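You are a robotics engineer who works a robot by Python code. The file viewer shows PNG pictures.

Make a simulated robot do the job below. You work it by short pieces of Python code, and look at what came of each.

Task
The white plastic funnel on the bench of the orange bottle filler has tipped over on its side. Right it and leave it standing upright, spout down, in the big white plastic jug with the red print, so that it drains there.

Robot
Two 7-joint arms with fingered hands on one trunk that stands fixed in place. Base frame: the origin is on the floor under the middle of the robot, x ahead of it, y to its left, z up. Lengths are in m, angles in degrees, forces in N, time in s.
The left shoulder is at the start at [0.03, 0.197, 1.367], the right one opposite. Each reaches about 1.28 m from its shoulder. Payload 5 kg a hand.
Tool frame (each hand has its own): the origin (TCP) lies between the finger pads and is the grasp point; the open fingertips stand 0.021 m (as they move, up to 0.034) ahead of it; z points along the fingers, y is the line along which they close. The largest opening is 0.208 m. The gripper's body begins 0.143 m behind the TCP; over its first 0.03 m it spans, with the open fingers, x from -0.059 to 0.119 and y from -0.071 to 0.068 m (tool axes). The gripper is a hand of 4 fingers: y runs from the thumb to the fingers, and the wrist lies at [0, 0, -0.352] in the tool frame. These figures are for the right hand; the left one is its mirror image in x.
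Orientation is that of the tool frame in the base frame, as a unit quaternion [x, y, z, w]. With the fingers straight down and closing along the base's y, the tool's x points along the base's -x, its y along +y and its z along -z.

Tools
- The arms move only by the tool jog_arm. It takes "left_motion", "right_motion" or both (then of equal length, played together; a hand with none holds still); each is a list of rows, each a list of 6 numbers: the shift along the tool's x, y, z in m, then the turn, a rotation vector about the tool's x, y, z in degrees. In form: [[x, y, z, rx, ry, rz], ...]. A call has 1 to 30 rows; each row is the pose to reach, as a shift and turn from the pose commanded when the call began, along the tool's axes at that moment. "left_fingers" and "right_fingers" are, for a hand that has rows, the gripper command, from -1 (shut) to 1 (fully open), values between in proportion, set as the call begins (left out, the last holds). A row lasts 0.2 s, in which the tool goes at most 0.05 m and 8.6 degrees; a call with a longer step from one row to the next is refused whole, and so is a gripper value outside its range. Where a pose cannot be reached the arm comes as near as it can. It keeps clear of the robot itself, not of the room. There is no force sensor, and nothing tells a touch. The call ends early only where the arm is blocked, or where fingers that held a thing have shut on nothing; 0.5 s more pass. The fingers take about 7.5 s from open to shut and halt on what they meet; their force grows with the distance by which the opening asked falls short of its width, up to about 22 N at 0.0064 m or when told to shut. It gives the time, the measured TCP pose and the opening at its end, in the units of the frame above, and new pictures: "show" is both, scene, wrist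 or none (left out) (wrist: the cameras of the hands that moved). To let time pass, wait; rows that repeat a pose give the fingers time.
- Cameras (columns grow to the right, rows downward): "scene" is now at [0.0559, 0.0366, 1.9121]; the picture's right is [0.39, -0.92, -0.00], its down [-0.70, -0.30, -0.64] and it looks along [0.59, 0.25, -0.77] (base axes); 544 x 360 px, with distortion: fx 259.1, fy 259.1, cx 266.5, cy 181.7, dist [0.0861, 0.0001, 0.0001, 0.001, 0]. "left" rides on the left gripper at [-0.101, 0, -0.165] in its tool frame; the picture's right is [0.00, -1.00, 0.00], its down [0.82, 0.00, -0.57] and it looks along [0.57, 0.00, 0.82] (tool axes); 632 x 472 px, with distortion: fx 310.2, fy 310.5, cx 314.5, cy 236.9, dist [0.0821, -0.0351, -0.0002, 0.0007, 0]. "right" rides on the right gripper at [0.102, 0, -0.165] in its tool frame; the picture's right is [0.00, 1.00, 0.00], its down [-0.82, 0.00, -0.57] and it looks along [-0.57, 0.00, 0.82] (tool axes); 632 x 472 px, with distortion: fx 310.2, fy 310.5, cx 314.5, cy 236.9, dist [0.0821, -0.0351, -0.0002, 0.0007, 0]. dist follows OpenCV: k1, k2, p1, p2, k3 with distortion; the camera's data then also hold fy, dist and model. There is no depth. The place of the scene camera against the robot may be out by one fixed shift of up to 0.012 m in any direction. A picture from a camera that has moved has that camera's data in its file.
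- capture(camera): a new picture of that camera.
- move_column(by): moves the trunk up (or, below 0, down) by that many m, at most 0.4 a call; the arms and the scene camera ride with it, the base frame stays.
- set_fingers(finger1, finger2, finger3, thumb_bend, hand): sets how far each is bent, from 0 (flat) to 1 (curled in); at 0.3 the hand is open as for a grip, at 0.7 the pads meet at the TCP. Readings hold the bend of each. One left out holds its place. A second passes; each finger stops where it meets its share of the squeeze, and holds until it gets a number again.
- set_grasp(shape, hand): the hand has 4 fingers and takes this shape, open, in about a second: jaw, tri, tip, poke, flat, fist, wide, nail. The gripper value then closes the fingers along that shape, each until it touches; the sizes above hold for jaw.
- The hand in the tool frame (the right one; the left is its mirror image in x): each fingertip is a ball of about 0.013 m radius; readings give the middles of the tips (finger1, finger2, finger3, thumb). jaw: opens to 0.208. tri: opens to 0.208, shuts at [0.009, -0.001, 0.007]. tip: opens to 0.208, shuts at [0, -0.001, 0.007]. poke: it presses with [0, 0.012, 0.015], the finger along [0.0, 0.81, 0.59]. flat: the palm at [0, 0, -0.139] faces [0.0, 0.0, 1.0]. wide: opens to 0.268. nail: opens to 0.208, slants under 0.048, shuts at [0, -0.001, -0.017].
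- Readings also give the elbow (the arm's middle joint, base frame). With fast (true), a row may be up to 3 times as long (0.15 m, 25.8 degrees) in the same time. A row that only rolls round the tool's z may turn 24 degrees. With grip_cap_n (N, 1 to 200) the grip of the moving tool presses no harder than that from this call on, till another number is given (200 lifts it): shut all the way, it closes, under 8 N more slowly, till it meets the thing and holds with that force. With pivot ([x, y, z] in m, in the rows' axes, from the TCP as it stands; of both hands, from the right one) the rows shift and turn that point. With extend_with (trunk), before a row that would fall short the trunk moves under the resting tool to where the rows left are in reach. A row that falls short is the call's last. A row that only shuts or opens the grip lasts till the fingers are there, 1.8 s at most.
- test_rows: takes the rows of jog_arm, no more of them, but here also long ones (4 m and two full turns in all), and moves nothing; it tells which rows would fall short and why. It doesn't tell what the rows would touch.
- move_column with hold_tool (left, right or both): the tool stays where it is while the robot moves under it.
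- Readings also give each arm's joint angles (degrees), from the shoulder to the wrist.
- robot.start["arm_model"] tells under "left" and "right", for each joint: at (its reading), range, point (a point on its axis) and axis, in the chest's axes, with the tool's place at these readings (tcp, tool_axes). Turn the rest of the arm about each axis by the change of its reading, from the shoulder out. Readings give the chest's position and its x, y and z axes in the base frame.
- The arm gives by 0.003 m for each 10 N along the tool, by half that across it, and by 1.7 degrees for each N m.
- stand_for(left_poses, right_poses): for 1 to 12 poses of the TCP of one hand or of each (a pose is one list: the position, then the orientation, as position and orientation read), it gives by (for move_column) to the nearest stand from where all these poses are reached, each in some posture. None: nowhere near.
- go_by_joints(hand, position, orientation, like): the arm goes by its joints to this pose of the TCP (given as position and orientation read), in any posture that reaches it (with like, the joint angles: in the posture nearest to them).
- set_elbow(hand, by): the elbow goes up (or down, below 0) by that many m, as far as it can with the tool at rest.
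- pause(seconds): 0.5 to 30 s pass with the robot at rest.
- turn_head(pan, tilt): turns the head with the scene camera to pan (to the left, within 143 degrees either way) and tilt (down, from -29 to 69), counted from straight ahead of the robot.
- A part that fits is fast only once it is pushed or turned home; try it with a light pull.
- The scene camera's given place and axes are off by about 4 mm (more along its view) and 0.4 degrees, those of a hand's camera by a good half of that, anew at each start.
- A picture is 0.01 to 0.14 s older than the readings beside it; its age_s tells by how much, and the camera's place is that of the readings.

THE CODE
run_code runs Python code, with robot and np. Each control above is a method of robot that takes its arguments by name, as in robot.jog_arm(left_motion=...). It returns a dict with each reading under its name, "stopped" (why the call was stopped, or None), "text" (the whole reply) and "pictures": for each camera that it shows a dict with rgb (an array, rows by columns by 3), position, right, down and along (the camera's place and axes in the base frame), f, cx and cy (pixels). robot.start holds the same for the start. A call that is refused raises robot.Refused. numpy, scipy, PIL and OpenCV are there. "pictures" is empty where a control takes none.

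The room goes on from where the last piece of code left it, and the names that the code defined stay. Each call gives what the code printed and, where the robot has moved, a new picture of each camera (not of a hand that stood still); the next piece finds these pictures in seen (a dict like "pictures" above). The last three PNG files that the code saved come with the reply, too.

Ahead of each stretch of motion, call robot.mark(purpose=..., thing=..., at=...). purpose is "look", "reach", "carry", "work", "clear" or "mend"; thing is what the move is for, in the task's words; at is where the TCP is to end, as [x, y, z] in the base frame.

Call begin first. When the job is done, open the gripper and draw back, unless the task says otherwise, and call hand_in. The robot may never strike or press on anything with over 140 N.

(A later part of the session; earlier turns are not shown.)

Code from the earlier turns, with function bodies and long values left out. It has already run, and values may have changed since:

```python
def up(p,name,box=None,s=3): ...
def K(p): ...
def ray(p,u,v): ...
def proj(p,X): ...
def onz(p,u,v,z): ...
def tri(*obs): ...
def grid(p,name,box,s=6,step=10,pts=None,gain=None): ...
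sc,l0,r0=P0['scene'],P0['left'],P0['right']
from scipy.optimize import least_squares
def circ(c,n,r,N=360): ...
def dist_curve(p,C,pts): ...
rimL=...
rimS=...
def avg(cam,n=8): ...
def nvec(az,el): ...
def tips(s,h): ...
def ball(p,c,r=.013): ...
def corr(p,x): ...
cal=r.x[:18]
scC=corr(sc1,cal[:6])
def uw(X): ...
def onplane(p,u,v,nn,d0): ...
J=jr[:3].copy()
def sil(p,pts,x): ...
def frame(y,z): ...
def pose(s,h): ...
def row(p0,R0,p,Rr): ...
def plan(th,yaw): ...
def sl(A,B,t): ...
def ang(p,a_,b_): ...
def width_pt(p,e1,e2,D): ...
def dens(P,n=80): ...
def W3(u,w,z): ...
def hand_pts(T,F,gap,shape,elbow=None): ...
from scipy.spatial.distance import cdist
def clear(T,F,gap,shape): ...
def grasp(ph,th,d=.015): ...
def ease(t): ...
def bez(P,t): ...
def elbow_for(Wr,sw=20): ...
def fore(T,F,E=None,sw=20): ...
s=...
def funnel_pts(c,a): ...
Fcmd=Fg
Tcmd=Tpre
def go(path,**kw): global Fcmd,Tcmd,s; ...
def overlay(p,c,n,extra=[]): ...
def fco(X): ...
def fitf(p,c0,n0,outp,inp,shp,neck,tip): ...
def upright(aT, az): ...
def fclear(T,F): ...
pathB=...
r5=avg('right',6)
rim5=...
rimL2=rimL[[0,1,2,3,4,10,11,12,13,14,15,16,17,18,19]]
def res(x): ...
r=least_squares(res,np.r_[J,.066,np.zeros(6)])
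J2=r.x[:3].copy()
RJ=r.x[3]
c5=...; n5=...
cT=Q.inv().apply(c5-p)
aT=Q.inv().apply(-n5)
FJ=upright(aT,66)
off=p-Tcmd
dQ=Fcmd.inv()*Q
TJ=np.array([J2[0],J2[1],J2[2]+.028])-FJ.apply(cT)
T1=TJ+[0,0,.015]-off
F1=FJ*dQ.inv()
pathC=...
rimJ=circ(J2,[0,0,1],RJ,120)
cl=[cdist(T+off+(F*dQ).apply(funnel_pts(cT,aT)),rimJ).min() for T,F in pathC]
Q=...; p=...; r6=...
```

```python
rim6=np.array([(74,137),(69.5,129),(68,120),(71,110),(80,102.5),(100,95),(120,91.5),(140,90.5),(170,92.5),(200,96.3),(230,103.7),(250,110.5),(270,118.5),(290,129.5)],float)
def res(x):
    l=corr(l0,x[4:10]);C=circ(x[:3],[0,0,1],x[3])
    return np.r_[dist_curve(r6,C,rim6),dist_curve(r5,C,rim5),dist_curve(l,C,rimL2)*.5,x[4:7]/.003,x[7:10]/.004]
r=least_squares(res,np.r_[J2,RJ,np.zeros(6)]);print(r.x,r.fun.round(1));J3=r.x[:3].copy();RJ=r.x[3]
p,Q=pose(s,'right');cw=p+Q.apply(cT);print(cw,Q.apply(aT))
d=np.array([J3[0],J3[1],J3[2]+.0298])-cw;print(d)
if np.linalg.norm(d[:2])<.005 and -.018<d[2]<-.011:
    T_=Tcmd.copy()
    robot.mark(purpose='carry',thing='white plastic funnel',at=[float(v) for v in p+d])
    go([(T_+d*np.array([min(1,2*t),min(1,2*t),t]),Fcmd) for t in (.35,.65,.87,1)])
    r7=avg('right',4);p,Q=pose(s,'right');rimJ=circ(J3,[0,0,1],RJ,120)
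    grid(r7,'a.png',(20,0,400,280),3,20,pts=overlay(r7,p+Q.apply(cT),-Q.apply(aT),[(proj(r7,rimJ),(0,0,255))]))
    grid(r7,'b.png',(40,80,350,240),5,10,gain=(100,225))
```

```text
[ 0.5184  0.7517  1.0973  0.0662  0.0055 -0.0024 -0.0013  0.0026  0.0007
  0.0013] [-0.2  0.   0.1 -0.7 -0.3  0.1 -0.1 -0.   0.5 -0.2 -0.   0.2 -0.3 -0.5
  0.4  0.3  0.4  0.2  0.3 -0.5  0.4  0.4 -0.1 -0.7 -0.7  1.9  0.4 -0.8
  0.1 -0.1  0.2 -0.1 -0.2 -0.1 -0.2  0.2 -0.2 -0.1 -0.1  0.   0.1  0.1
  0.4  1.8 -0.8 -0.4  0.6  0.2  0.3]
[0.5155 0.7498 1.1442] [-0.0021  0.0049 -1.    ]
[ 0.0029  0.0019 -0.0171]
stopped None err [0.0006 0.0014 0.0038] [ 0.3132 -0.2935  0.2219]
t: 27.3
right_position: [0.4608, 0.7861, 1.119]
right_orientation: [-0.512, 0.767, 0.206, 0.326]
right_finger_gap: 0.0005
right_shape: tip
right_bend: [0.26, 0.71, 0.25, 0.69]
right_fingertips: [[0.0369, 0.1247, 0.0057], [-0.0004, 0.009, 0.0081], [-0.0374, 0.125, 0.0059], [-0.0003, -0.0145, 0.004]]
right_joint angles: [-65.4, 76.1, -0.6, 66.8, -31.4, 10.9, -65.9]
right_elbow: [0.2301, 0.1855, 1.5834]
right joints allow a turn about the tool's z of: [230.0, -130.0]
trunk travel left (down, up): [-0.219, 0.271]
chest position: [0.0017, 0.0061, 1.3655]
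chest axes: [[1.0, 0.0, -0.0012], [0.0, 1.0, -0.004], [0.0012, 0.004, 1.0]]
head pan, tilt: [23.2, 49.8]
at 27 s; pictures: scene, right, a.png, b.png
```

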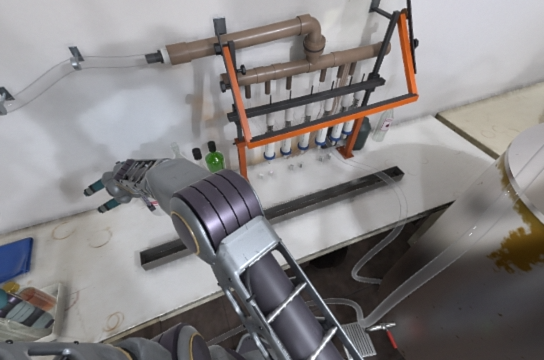

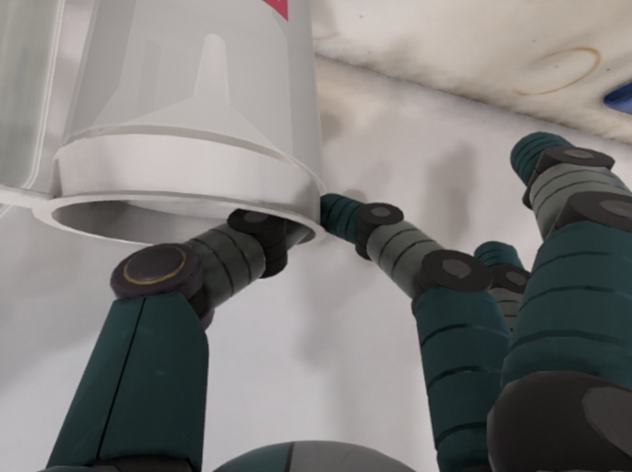

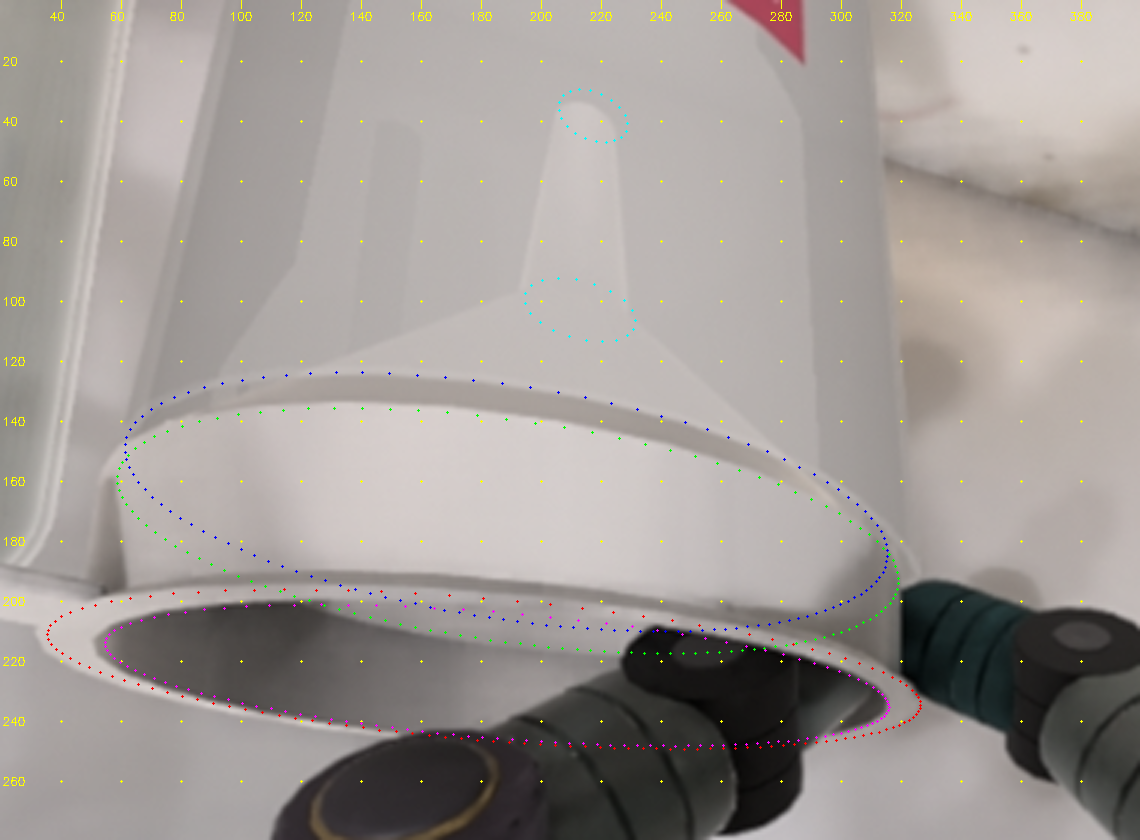

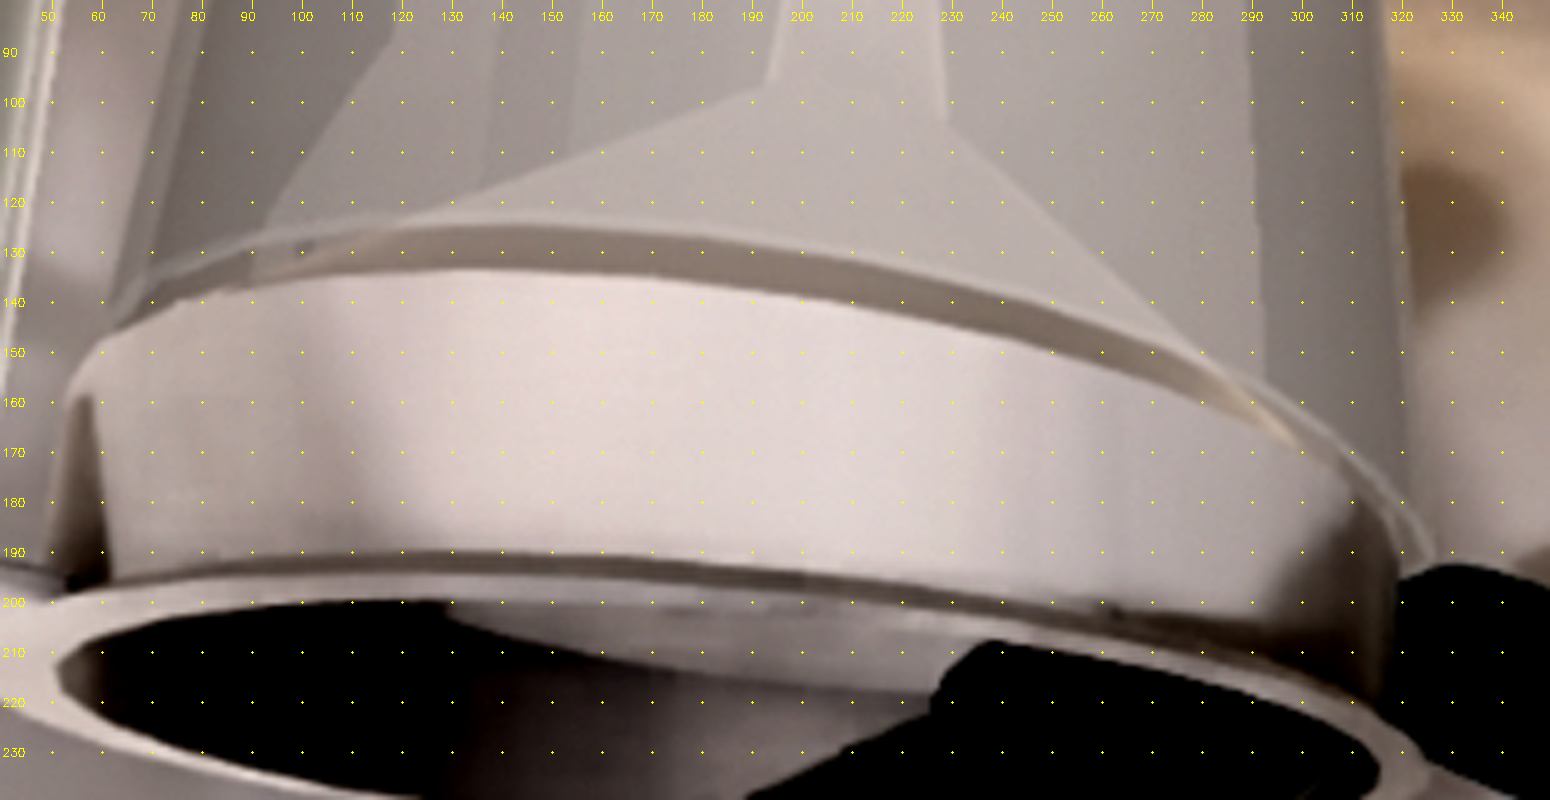

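```python
Tend=np.array([.42,.36,1.22])
robot.mark(purpose='clear',thing='white plastic funnel',at=[float(v) for v in Tend])
go([(Tcmd,Fcmd)],right_fingers=-.6)
r8=avg('right',4);p,Q=pose(s,'right')
grid(r8,'a.png',(20,0,440,280),3,20,pts=overlay(r8,p+Q.apply(cT),-Q.apply(aT),[(proj(r8,rimJ),(0,0,255))]))
```

```text
stopped None err [0.0008 0.0012 0.0022] [ 0.3132 -0.2935  0.2219]
t: 29.2
right_position: [0.461, 0.7859, 1.1174]
right_orientation: [-0.512, 0.767, 0.206, 0.326]
right_finger_gap: 0.0414
right_shape: tip
right_bend: [0.01, 0.62, 0.0, 0.62]
right_fingertips: [[0.0379, 0.1602, -0.016], [-0.0006, 0.0339, 0.0076], [-0.037, 0.1638, -0.0187], [0.0005, -0.0357, 0.0055]]
right_joint angles: [-65.4, 76.1, -0.5, 66.9, -31.4, 11.0, -65.9]
right_elbow: [0.2266, 0.1853, 1.5857]
right joints allow a turn about the tool's z of: [230.0, -130.0]
trunk travel left (down, up): [-0.219, 0.271]
chest position: [0.0017, 0.0062, 1.3655]
chest axes: [[1.0, 0.0, -0.0013], [0.0, 1.0, -0.0041], [0.0013, 0.0041, 1.0]]
head pan, tilt: [23.2, 49.8]
at 29 s; pictures: scene, right, a.png
```

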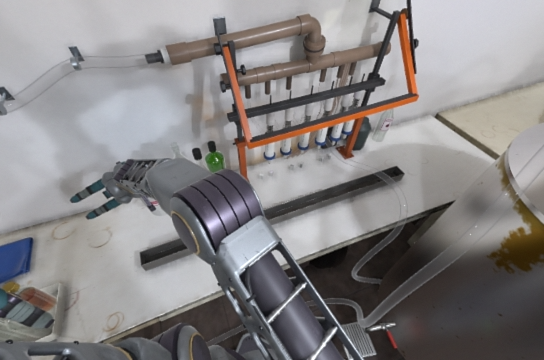

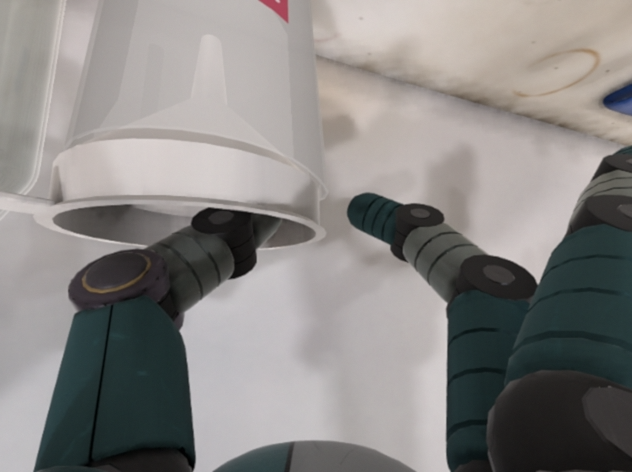

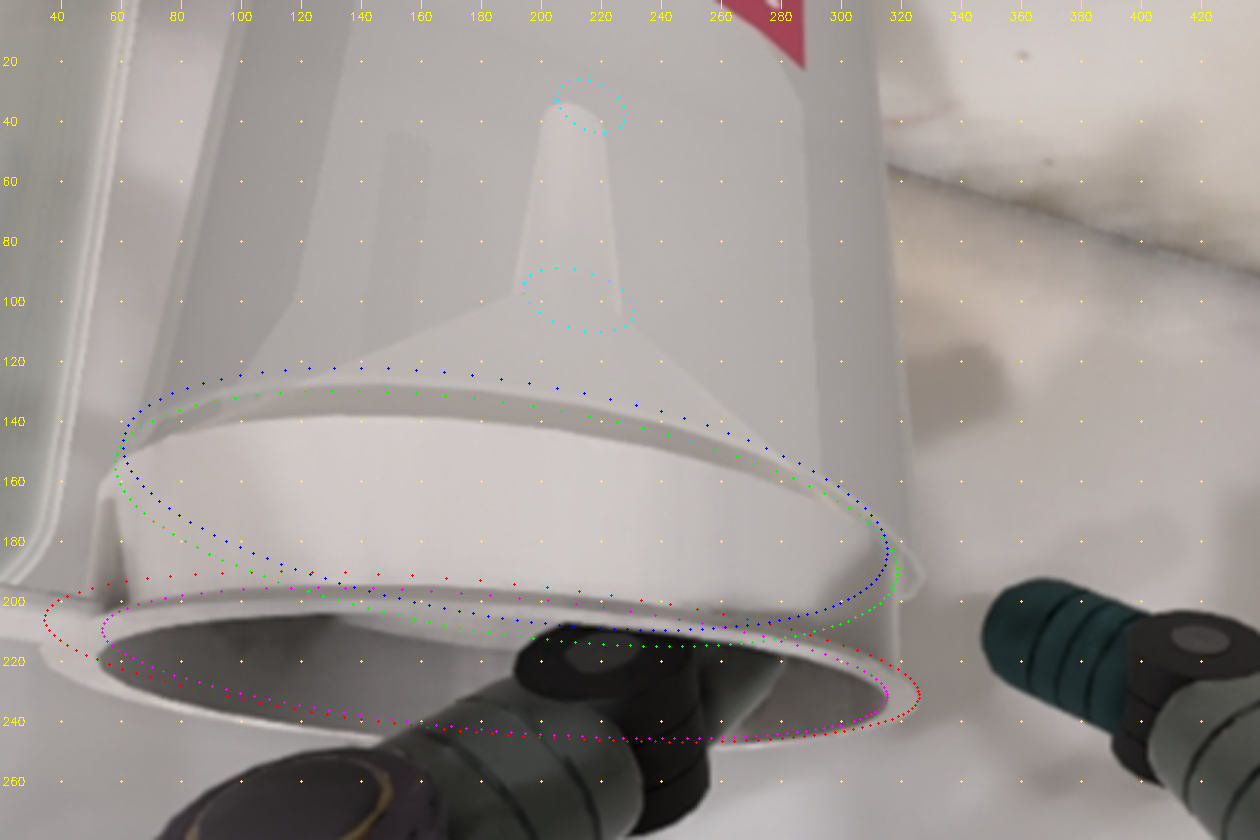

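```python
cw=np.array([J3[0],J3[1],1.13]);FP=np.r_[funnel_pts(cw,np.array([0,0,-1.])),[cw+k*np.array([np.cos(t),np.sin(t),0]) for k in (.08,.1) for t in np.radians([285,295,305,315])]]
Tend=np.array([.40,.45,1.21]);T_=Tcmd.copy()
pathD=[(bez([T_,T_+[-.005,-.012,.11],Tend+[0,.17,.02],Tend],ease(t)*.6+.4*t),Fcmd) for t in np.arange(1,19)/18]
cl=np.array([clear(T,F,min(.208,.041+.0277*.2*(i+1)),'tip') for i,(T,F) in enumerate(pathD)]);print(cl[:,0],cl.min(0))
t=robot.test_rows(right_motion=[row(Tcmd,Fcmd,*w) for w in pathD])['text'];print(t)
if cl.min()>.012 and 'every row is in reach' in t:
    robot.mark(purpose='clear',thing='white plastic funnel',at=[float(v) for v in Tend])
    go(pathD,right_fingers=1)
    r9=avg('right',4);sc9=corr(avg('scene',4),cal[:6])
    grid(r9,'a.png',(60,20,320,230),5,10)
    up(sc9,'b.png',(100,120,260,240),7)
```

```text
[0.0161 0.0218 0.023  0.0283 0.0368 0.0458 0.0454 0.0488 0.0577 0.073
 0.094  0.1137 0.1353 0.158  0.18   0.2002 0.2174 0.2306] [0.0161 0.6812 0.4157 0.1485 0.6113 0.1984]
every row is in reach
right fingertips at the last pose, as now bent (base frame): [[0.239, 0.477, 1.194], [0.371, 0.469, 1.206], [0.253, 0.525, 1.248], [0.435, 0.44, 1.208]]
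stopped None err [ 0.0002 -0.0002  0.0019] [ 0.0767 -0.4249  0.149 ]
t: 33.3
right_position: [0.4002, 0.4498, 1.2119]
right_orientation: [-0.513, 0.766, 0.208, 0.326]
right_finger_gap: 0.2077
right_shape: tip
right_bend: [0.01, 0.3, 0.0, 0.3]
right_fingertips: [[0.0379, 0.1602, -0.016], [0.0, 0.1163, 0.0083], [-0.037, 0.1638, -0.0187], [-0.0008, -0.1197, 0.0059]]
right_joint angles: [-71.9, 38.6, -16.8, 125.0, -31.2, -12.3, -67.4]
right_elbow: [0.1463, -0.0246, 1.8002]
right joints allow a turn about the tool's z of: [360.0, -70.0]
trunk travel left (down, up): [-0.219, 0.271]
chest position: [0.0014, 0.0033, 1.3638]
chest axes: [[1.0, 0.0, -0.001], [0.0, 1.0, -0.0026], [0.001, 0.0026, 1.0]]
head pan, tilt: [23.2, 49.8]
at 33 s; pictures: scene, right, a.png, b.png
```

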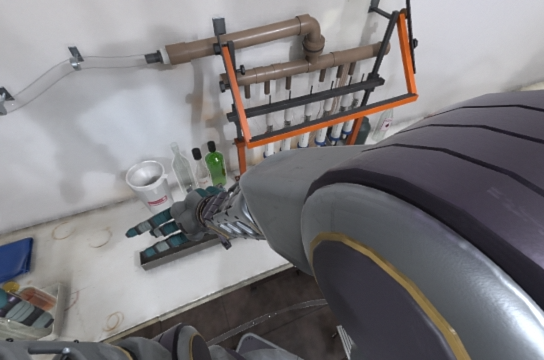

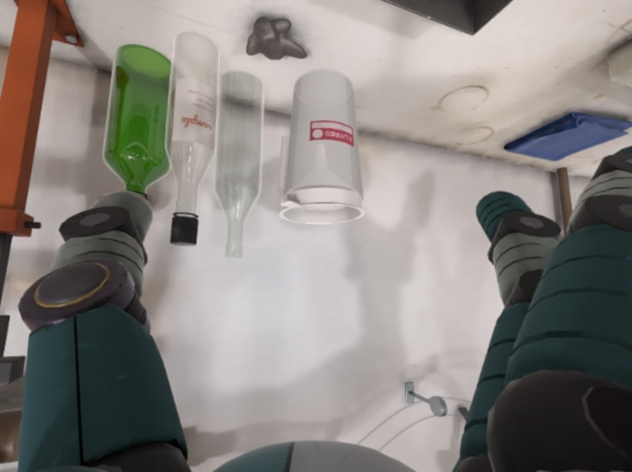

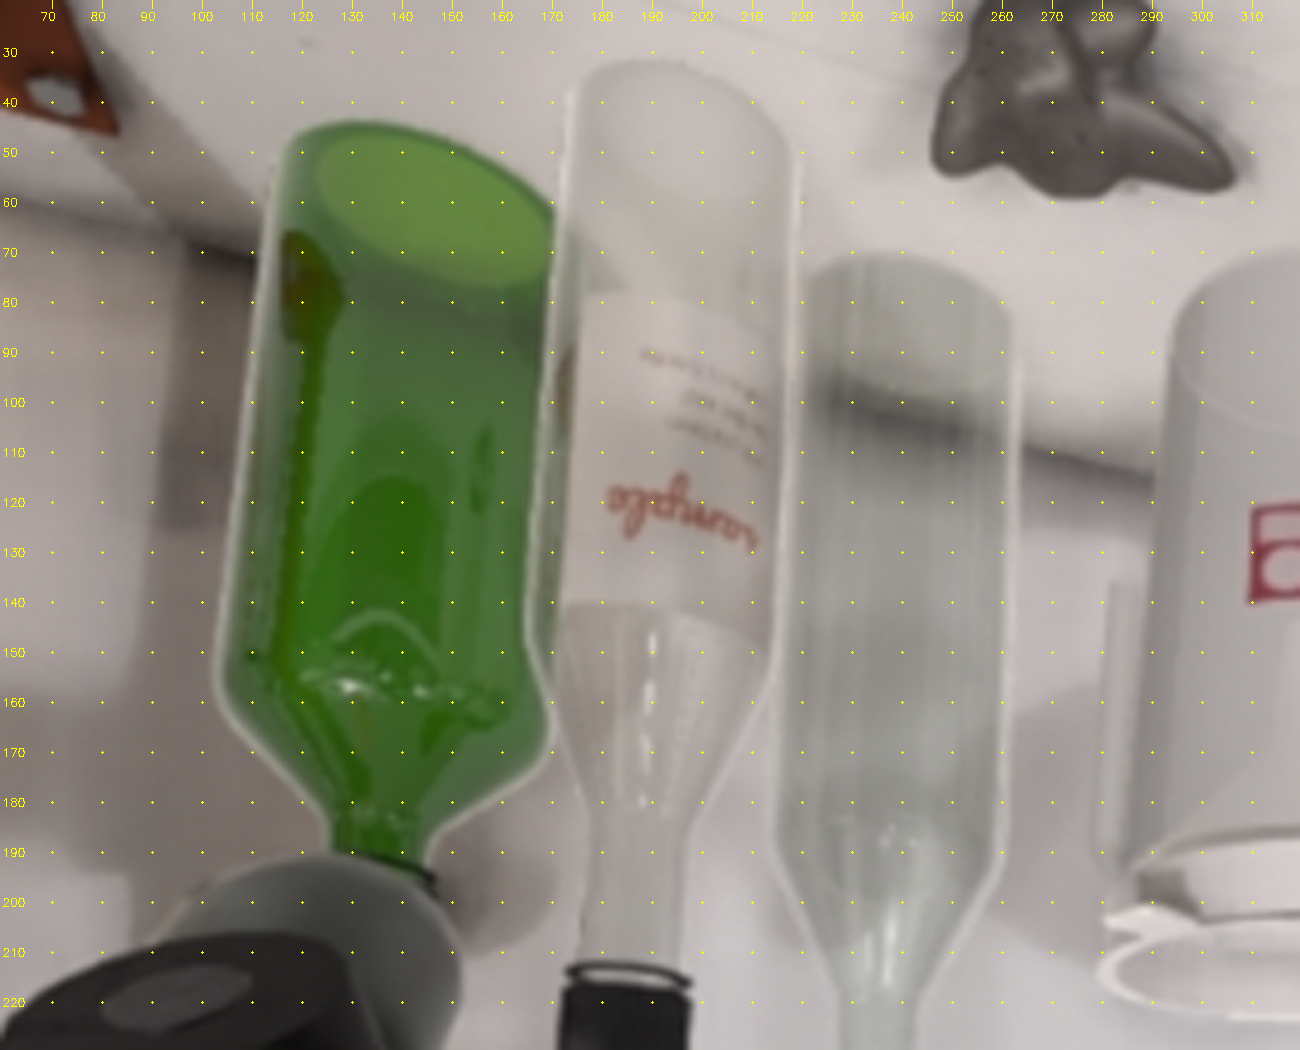

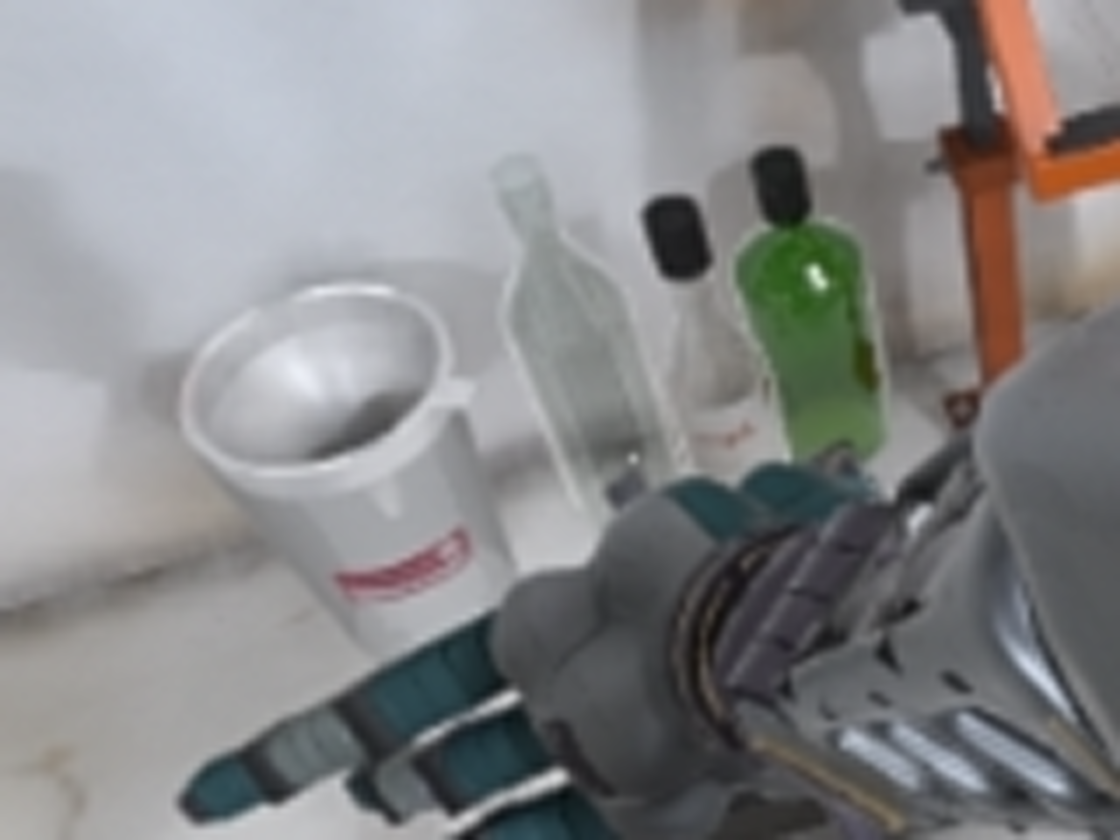

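```python
grid(r9,'a.png',(265,60,380,235),6,10,gain=(100,230),pts=overlay(r9,cw,np.array([0,0,1.]),[(proj(r9,circ([.5151,.7522,.9],[0,0,1],.0554,60)),(0,0,255))]))
```

```text
at 33 s; pictures: a.png
```

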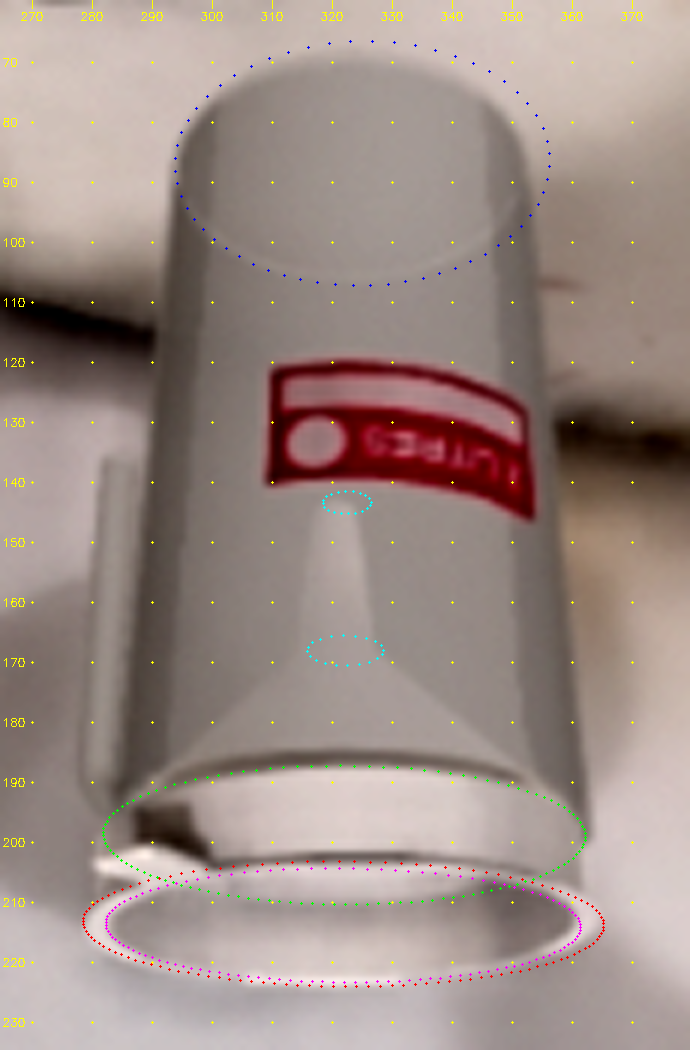

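Request:
hand_in()

```text
Handed in.
```

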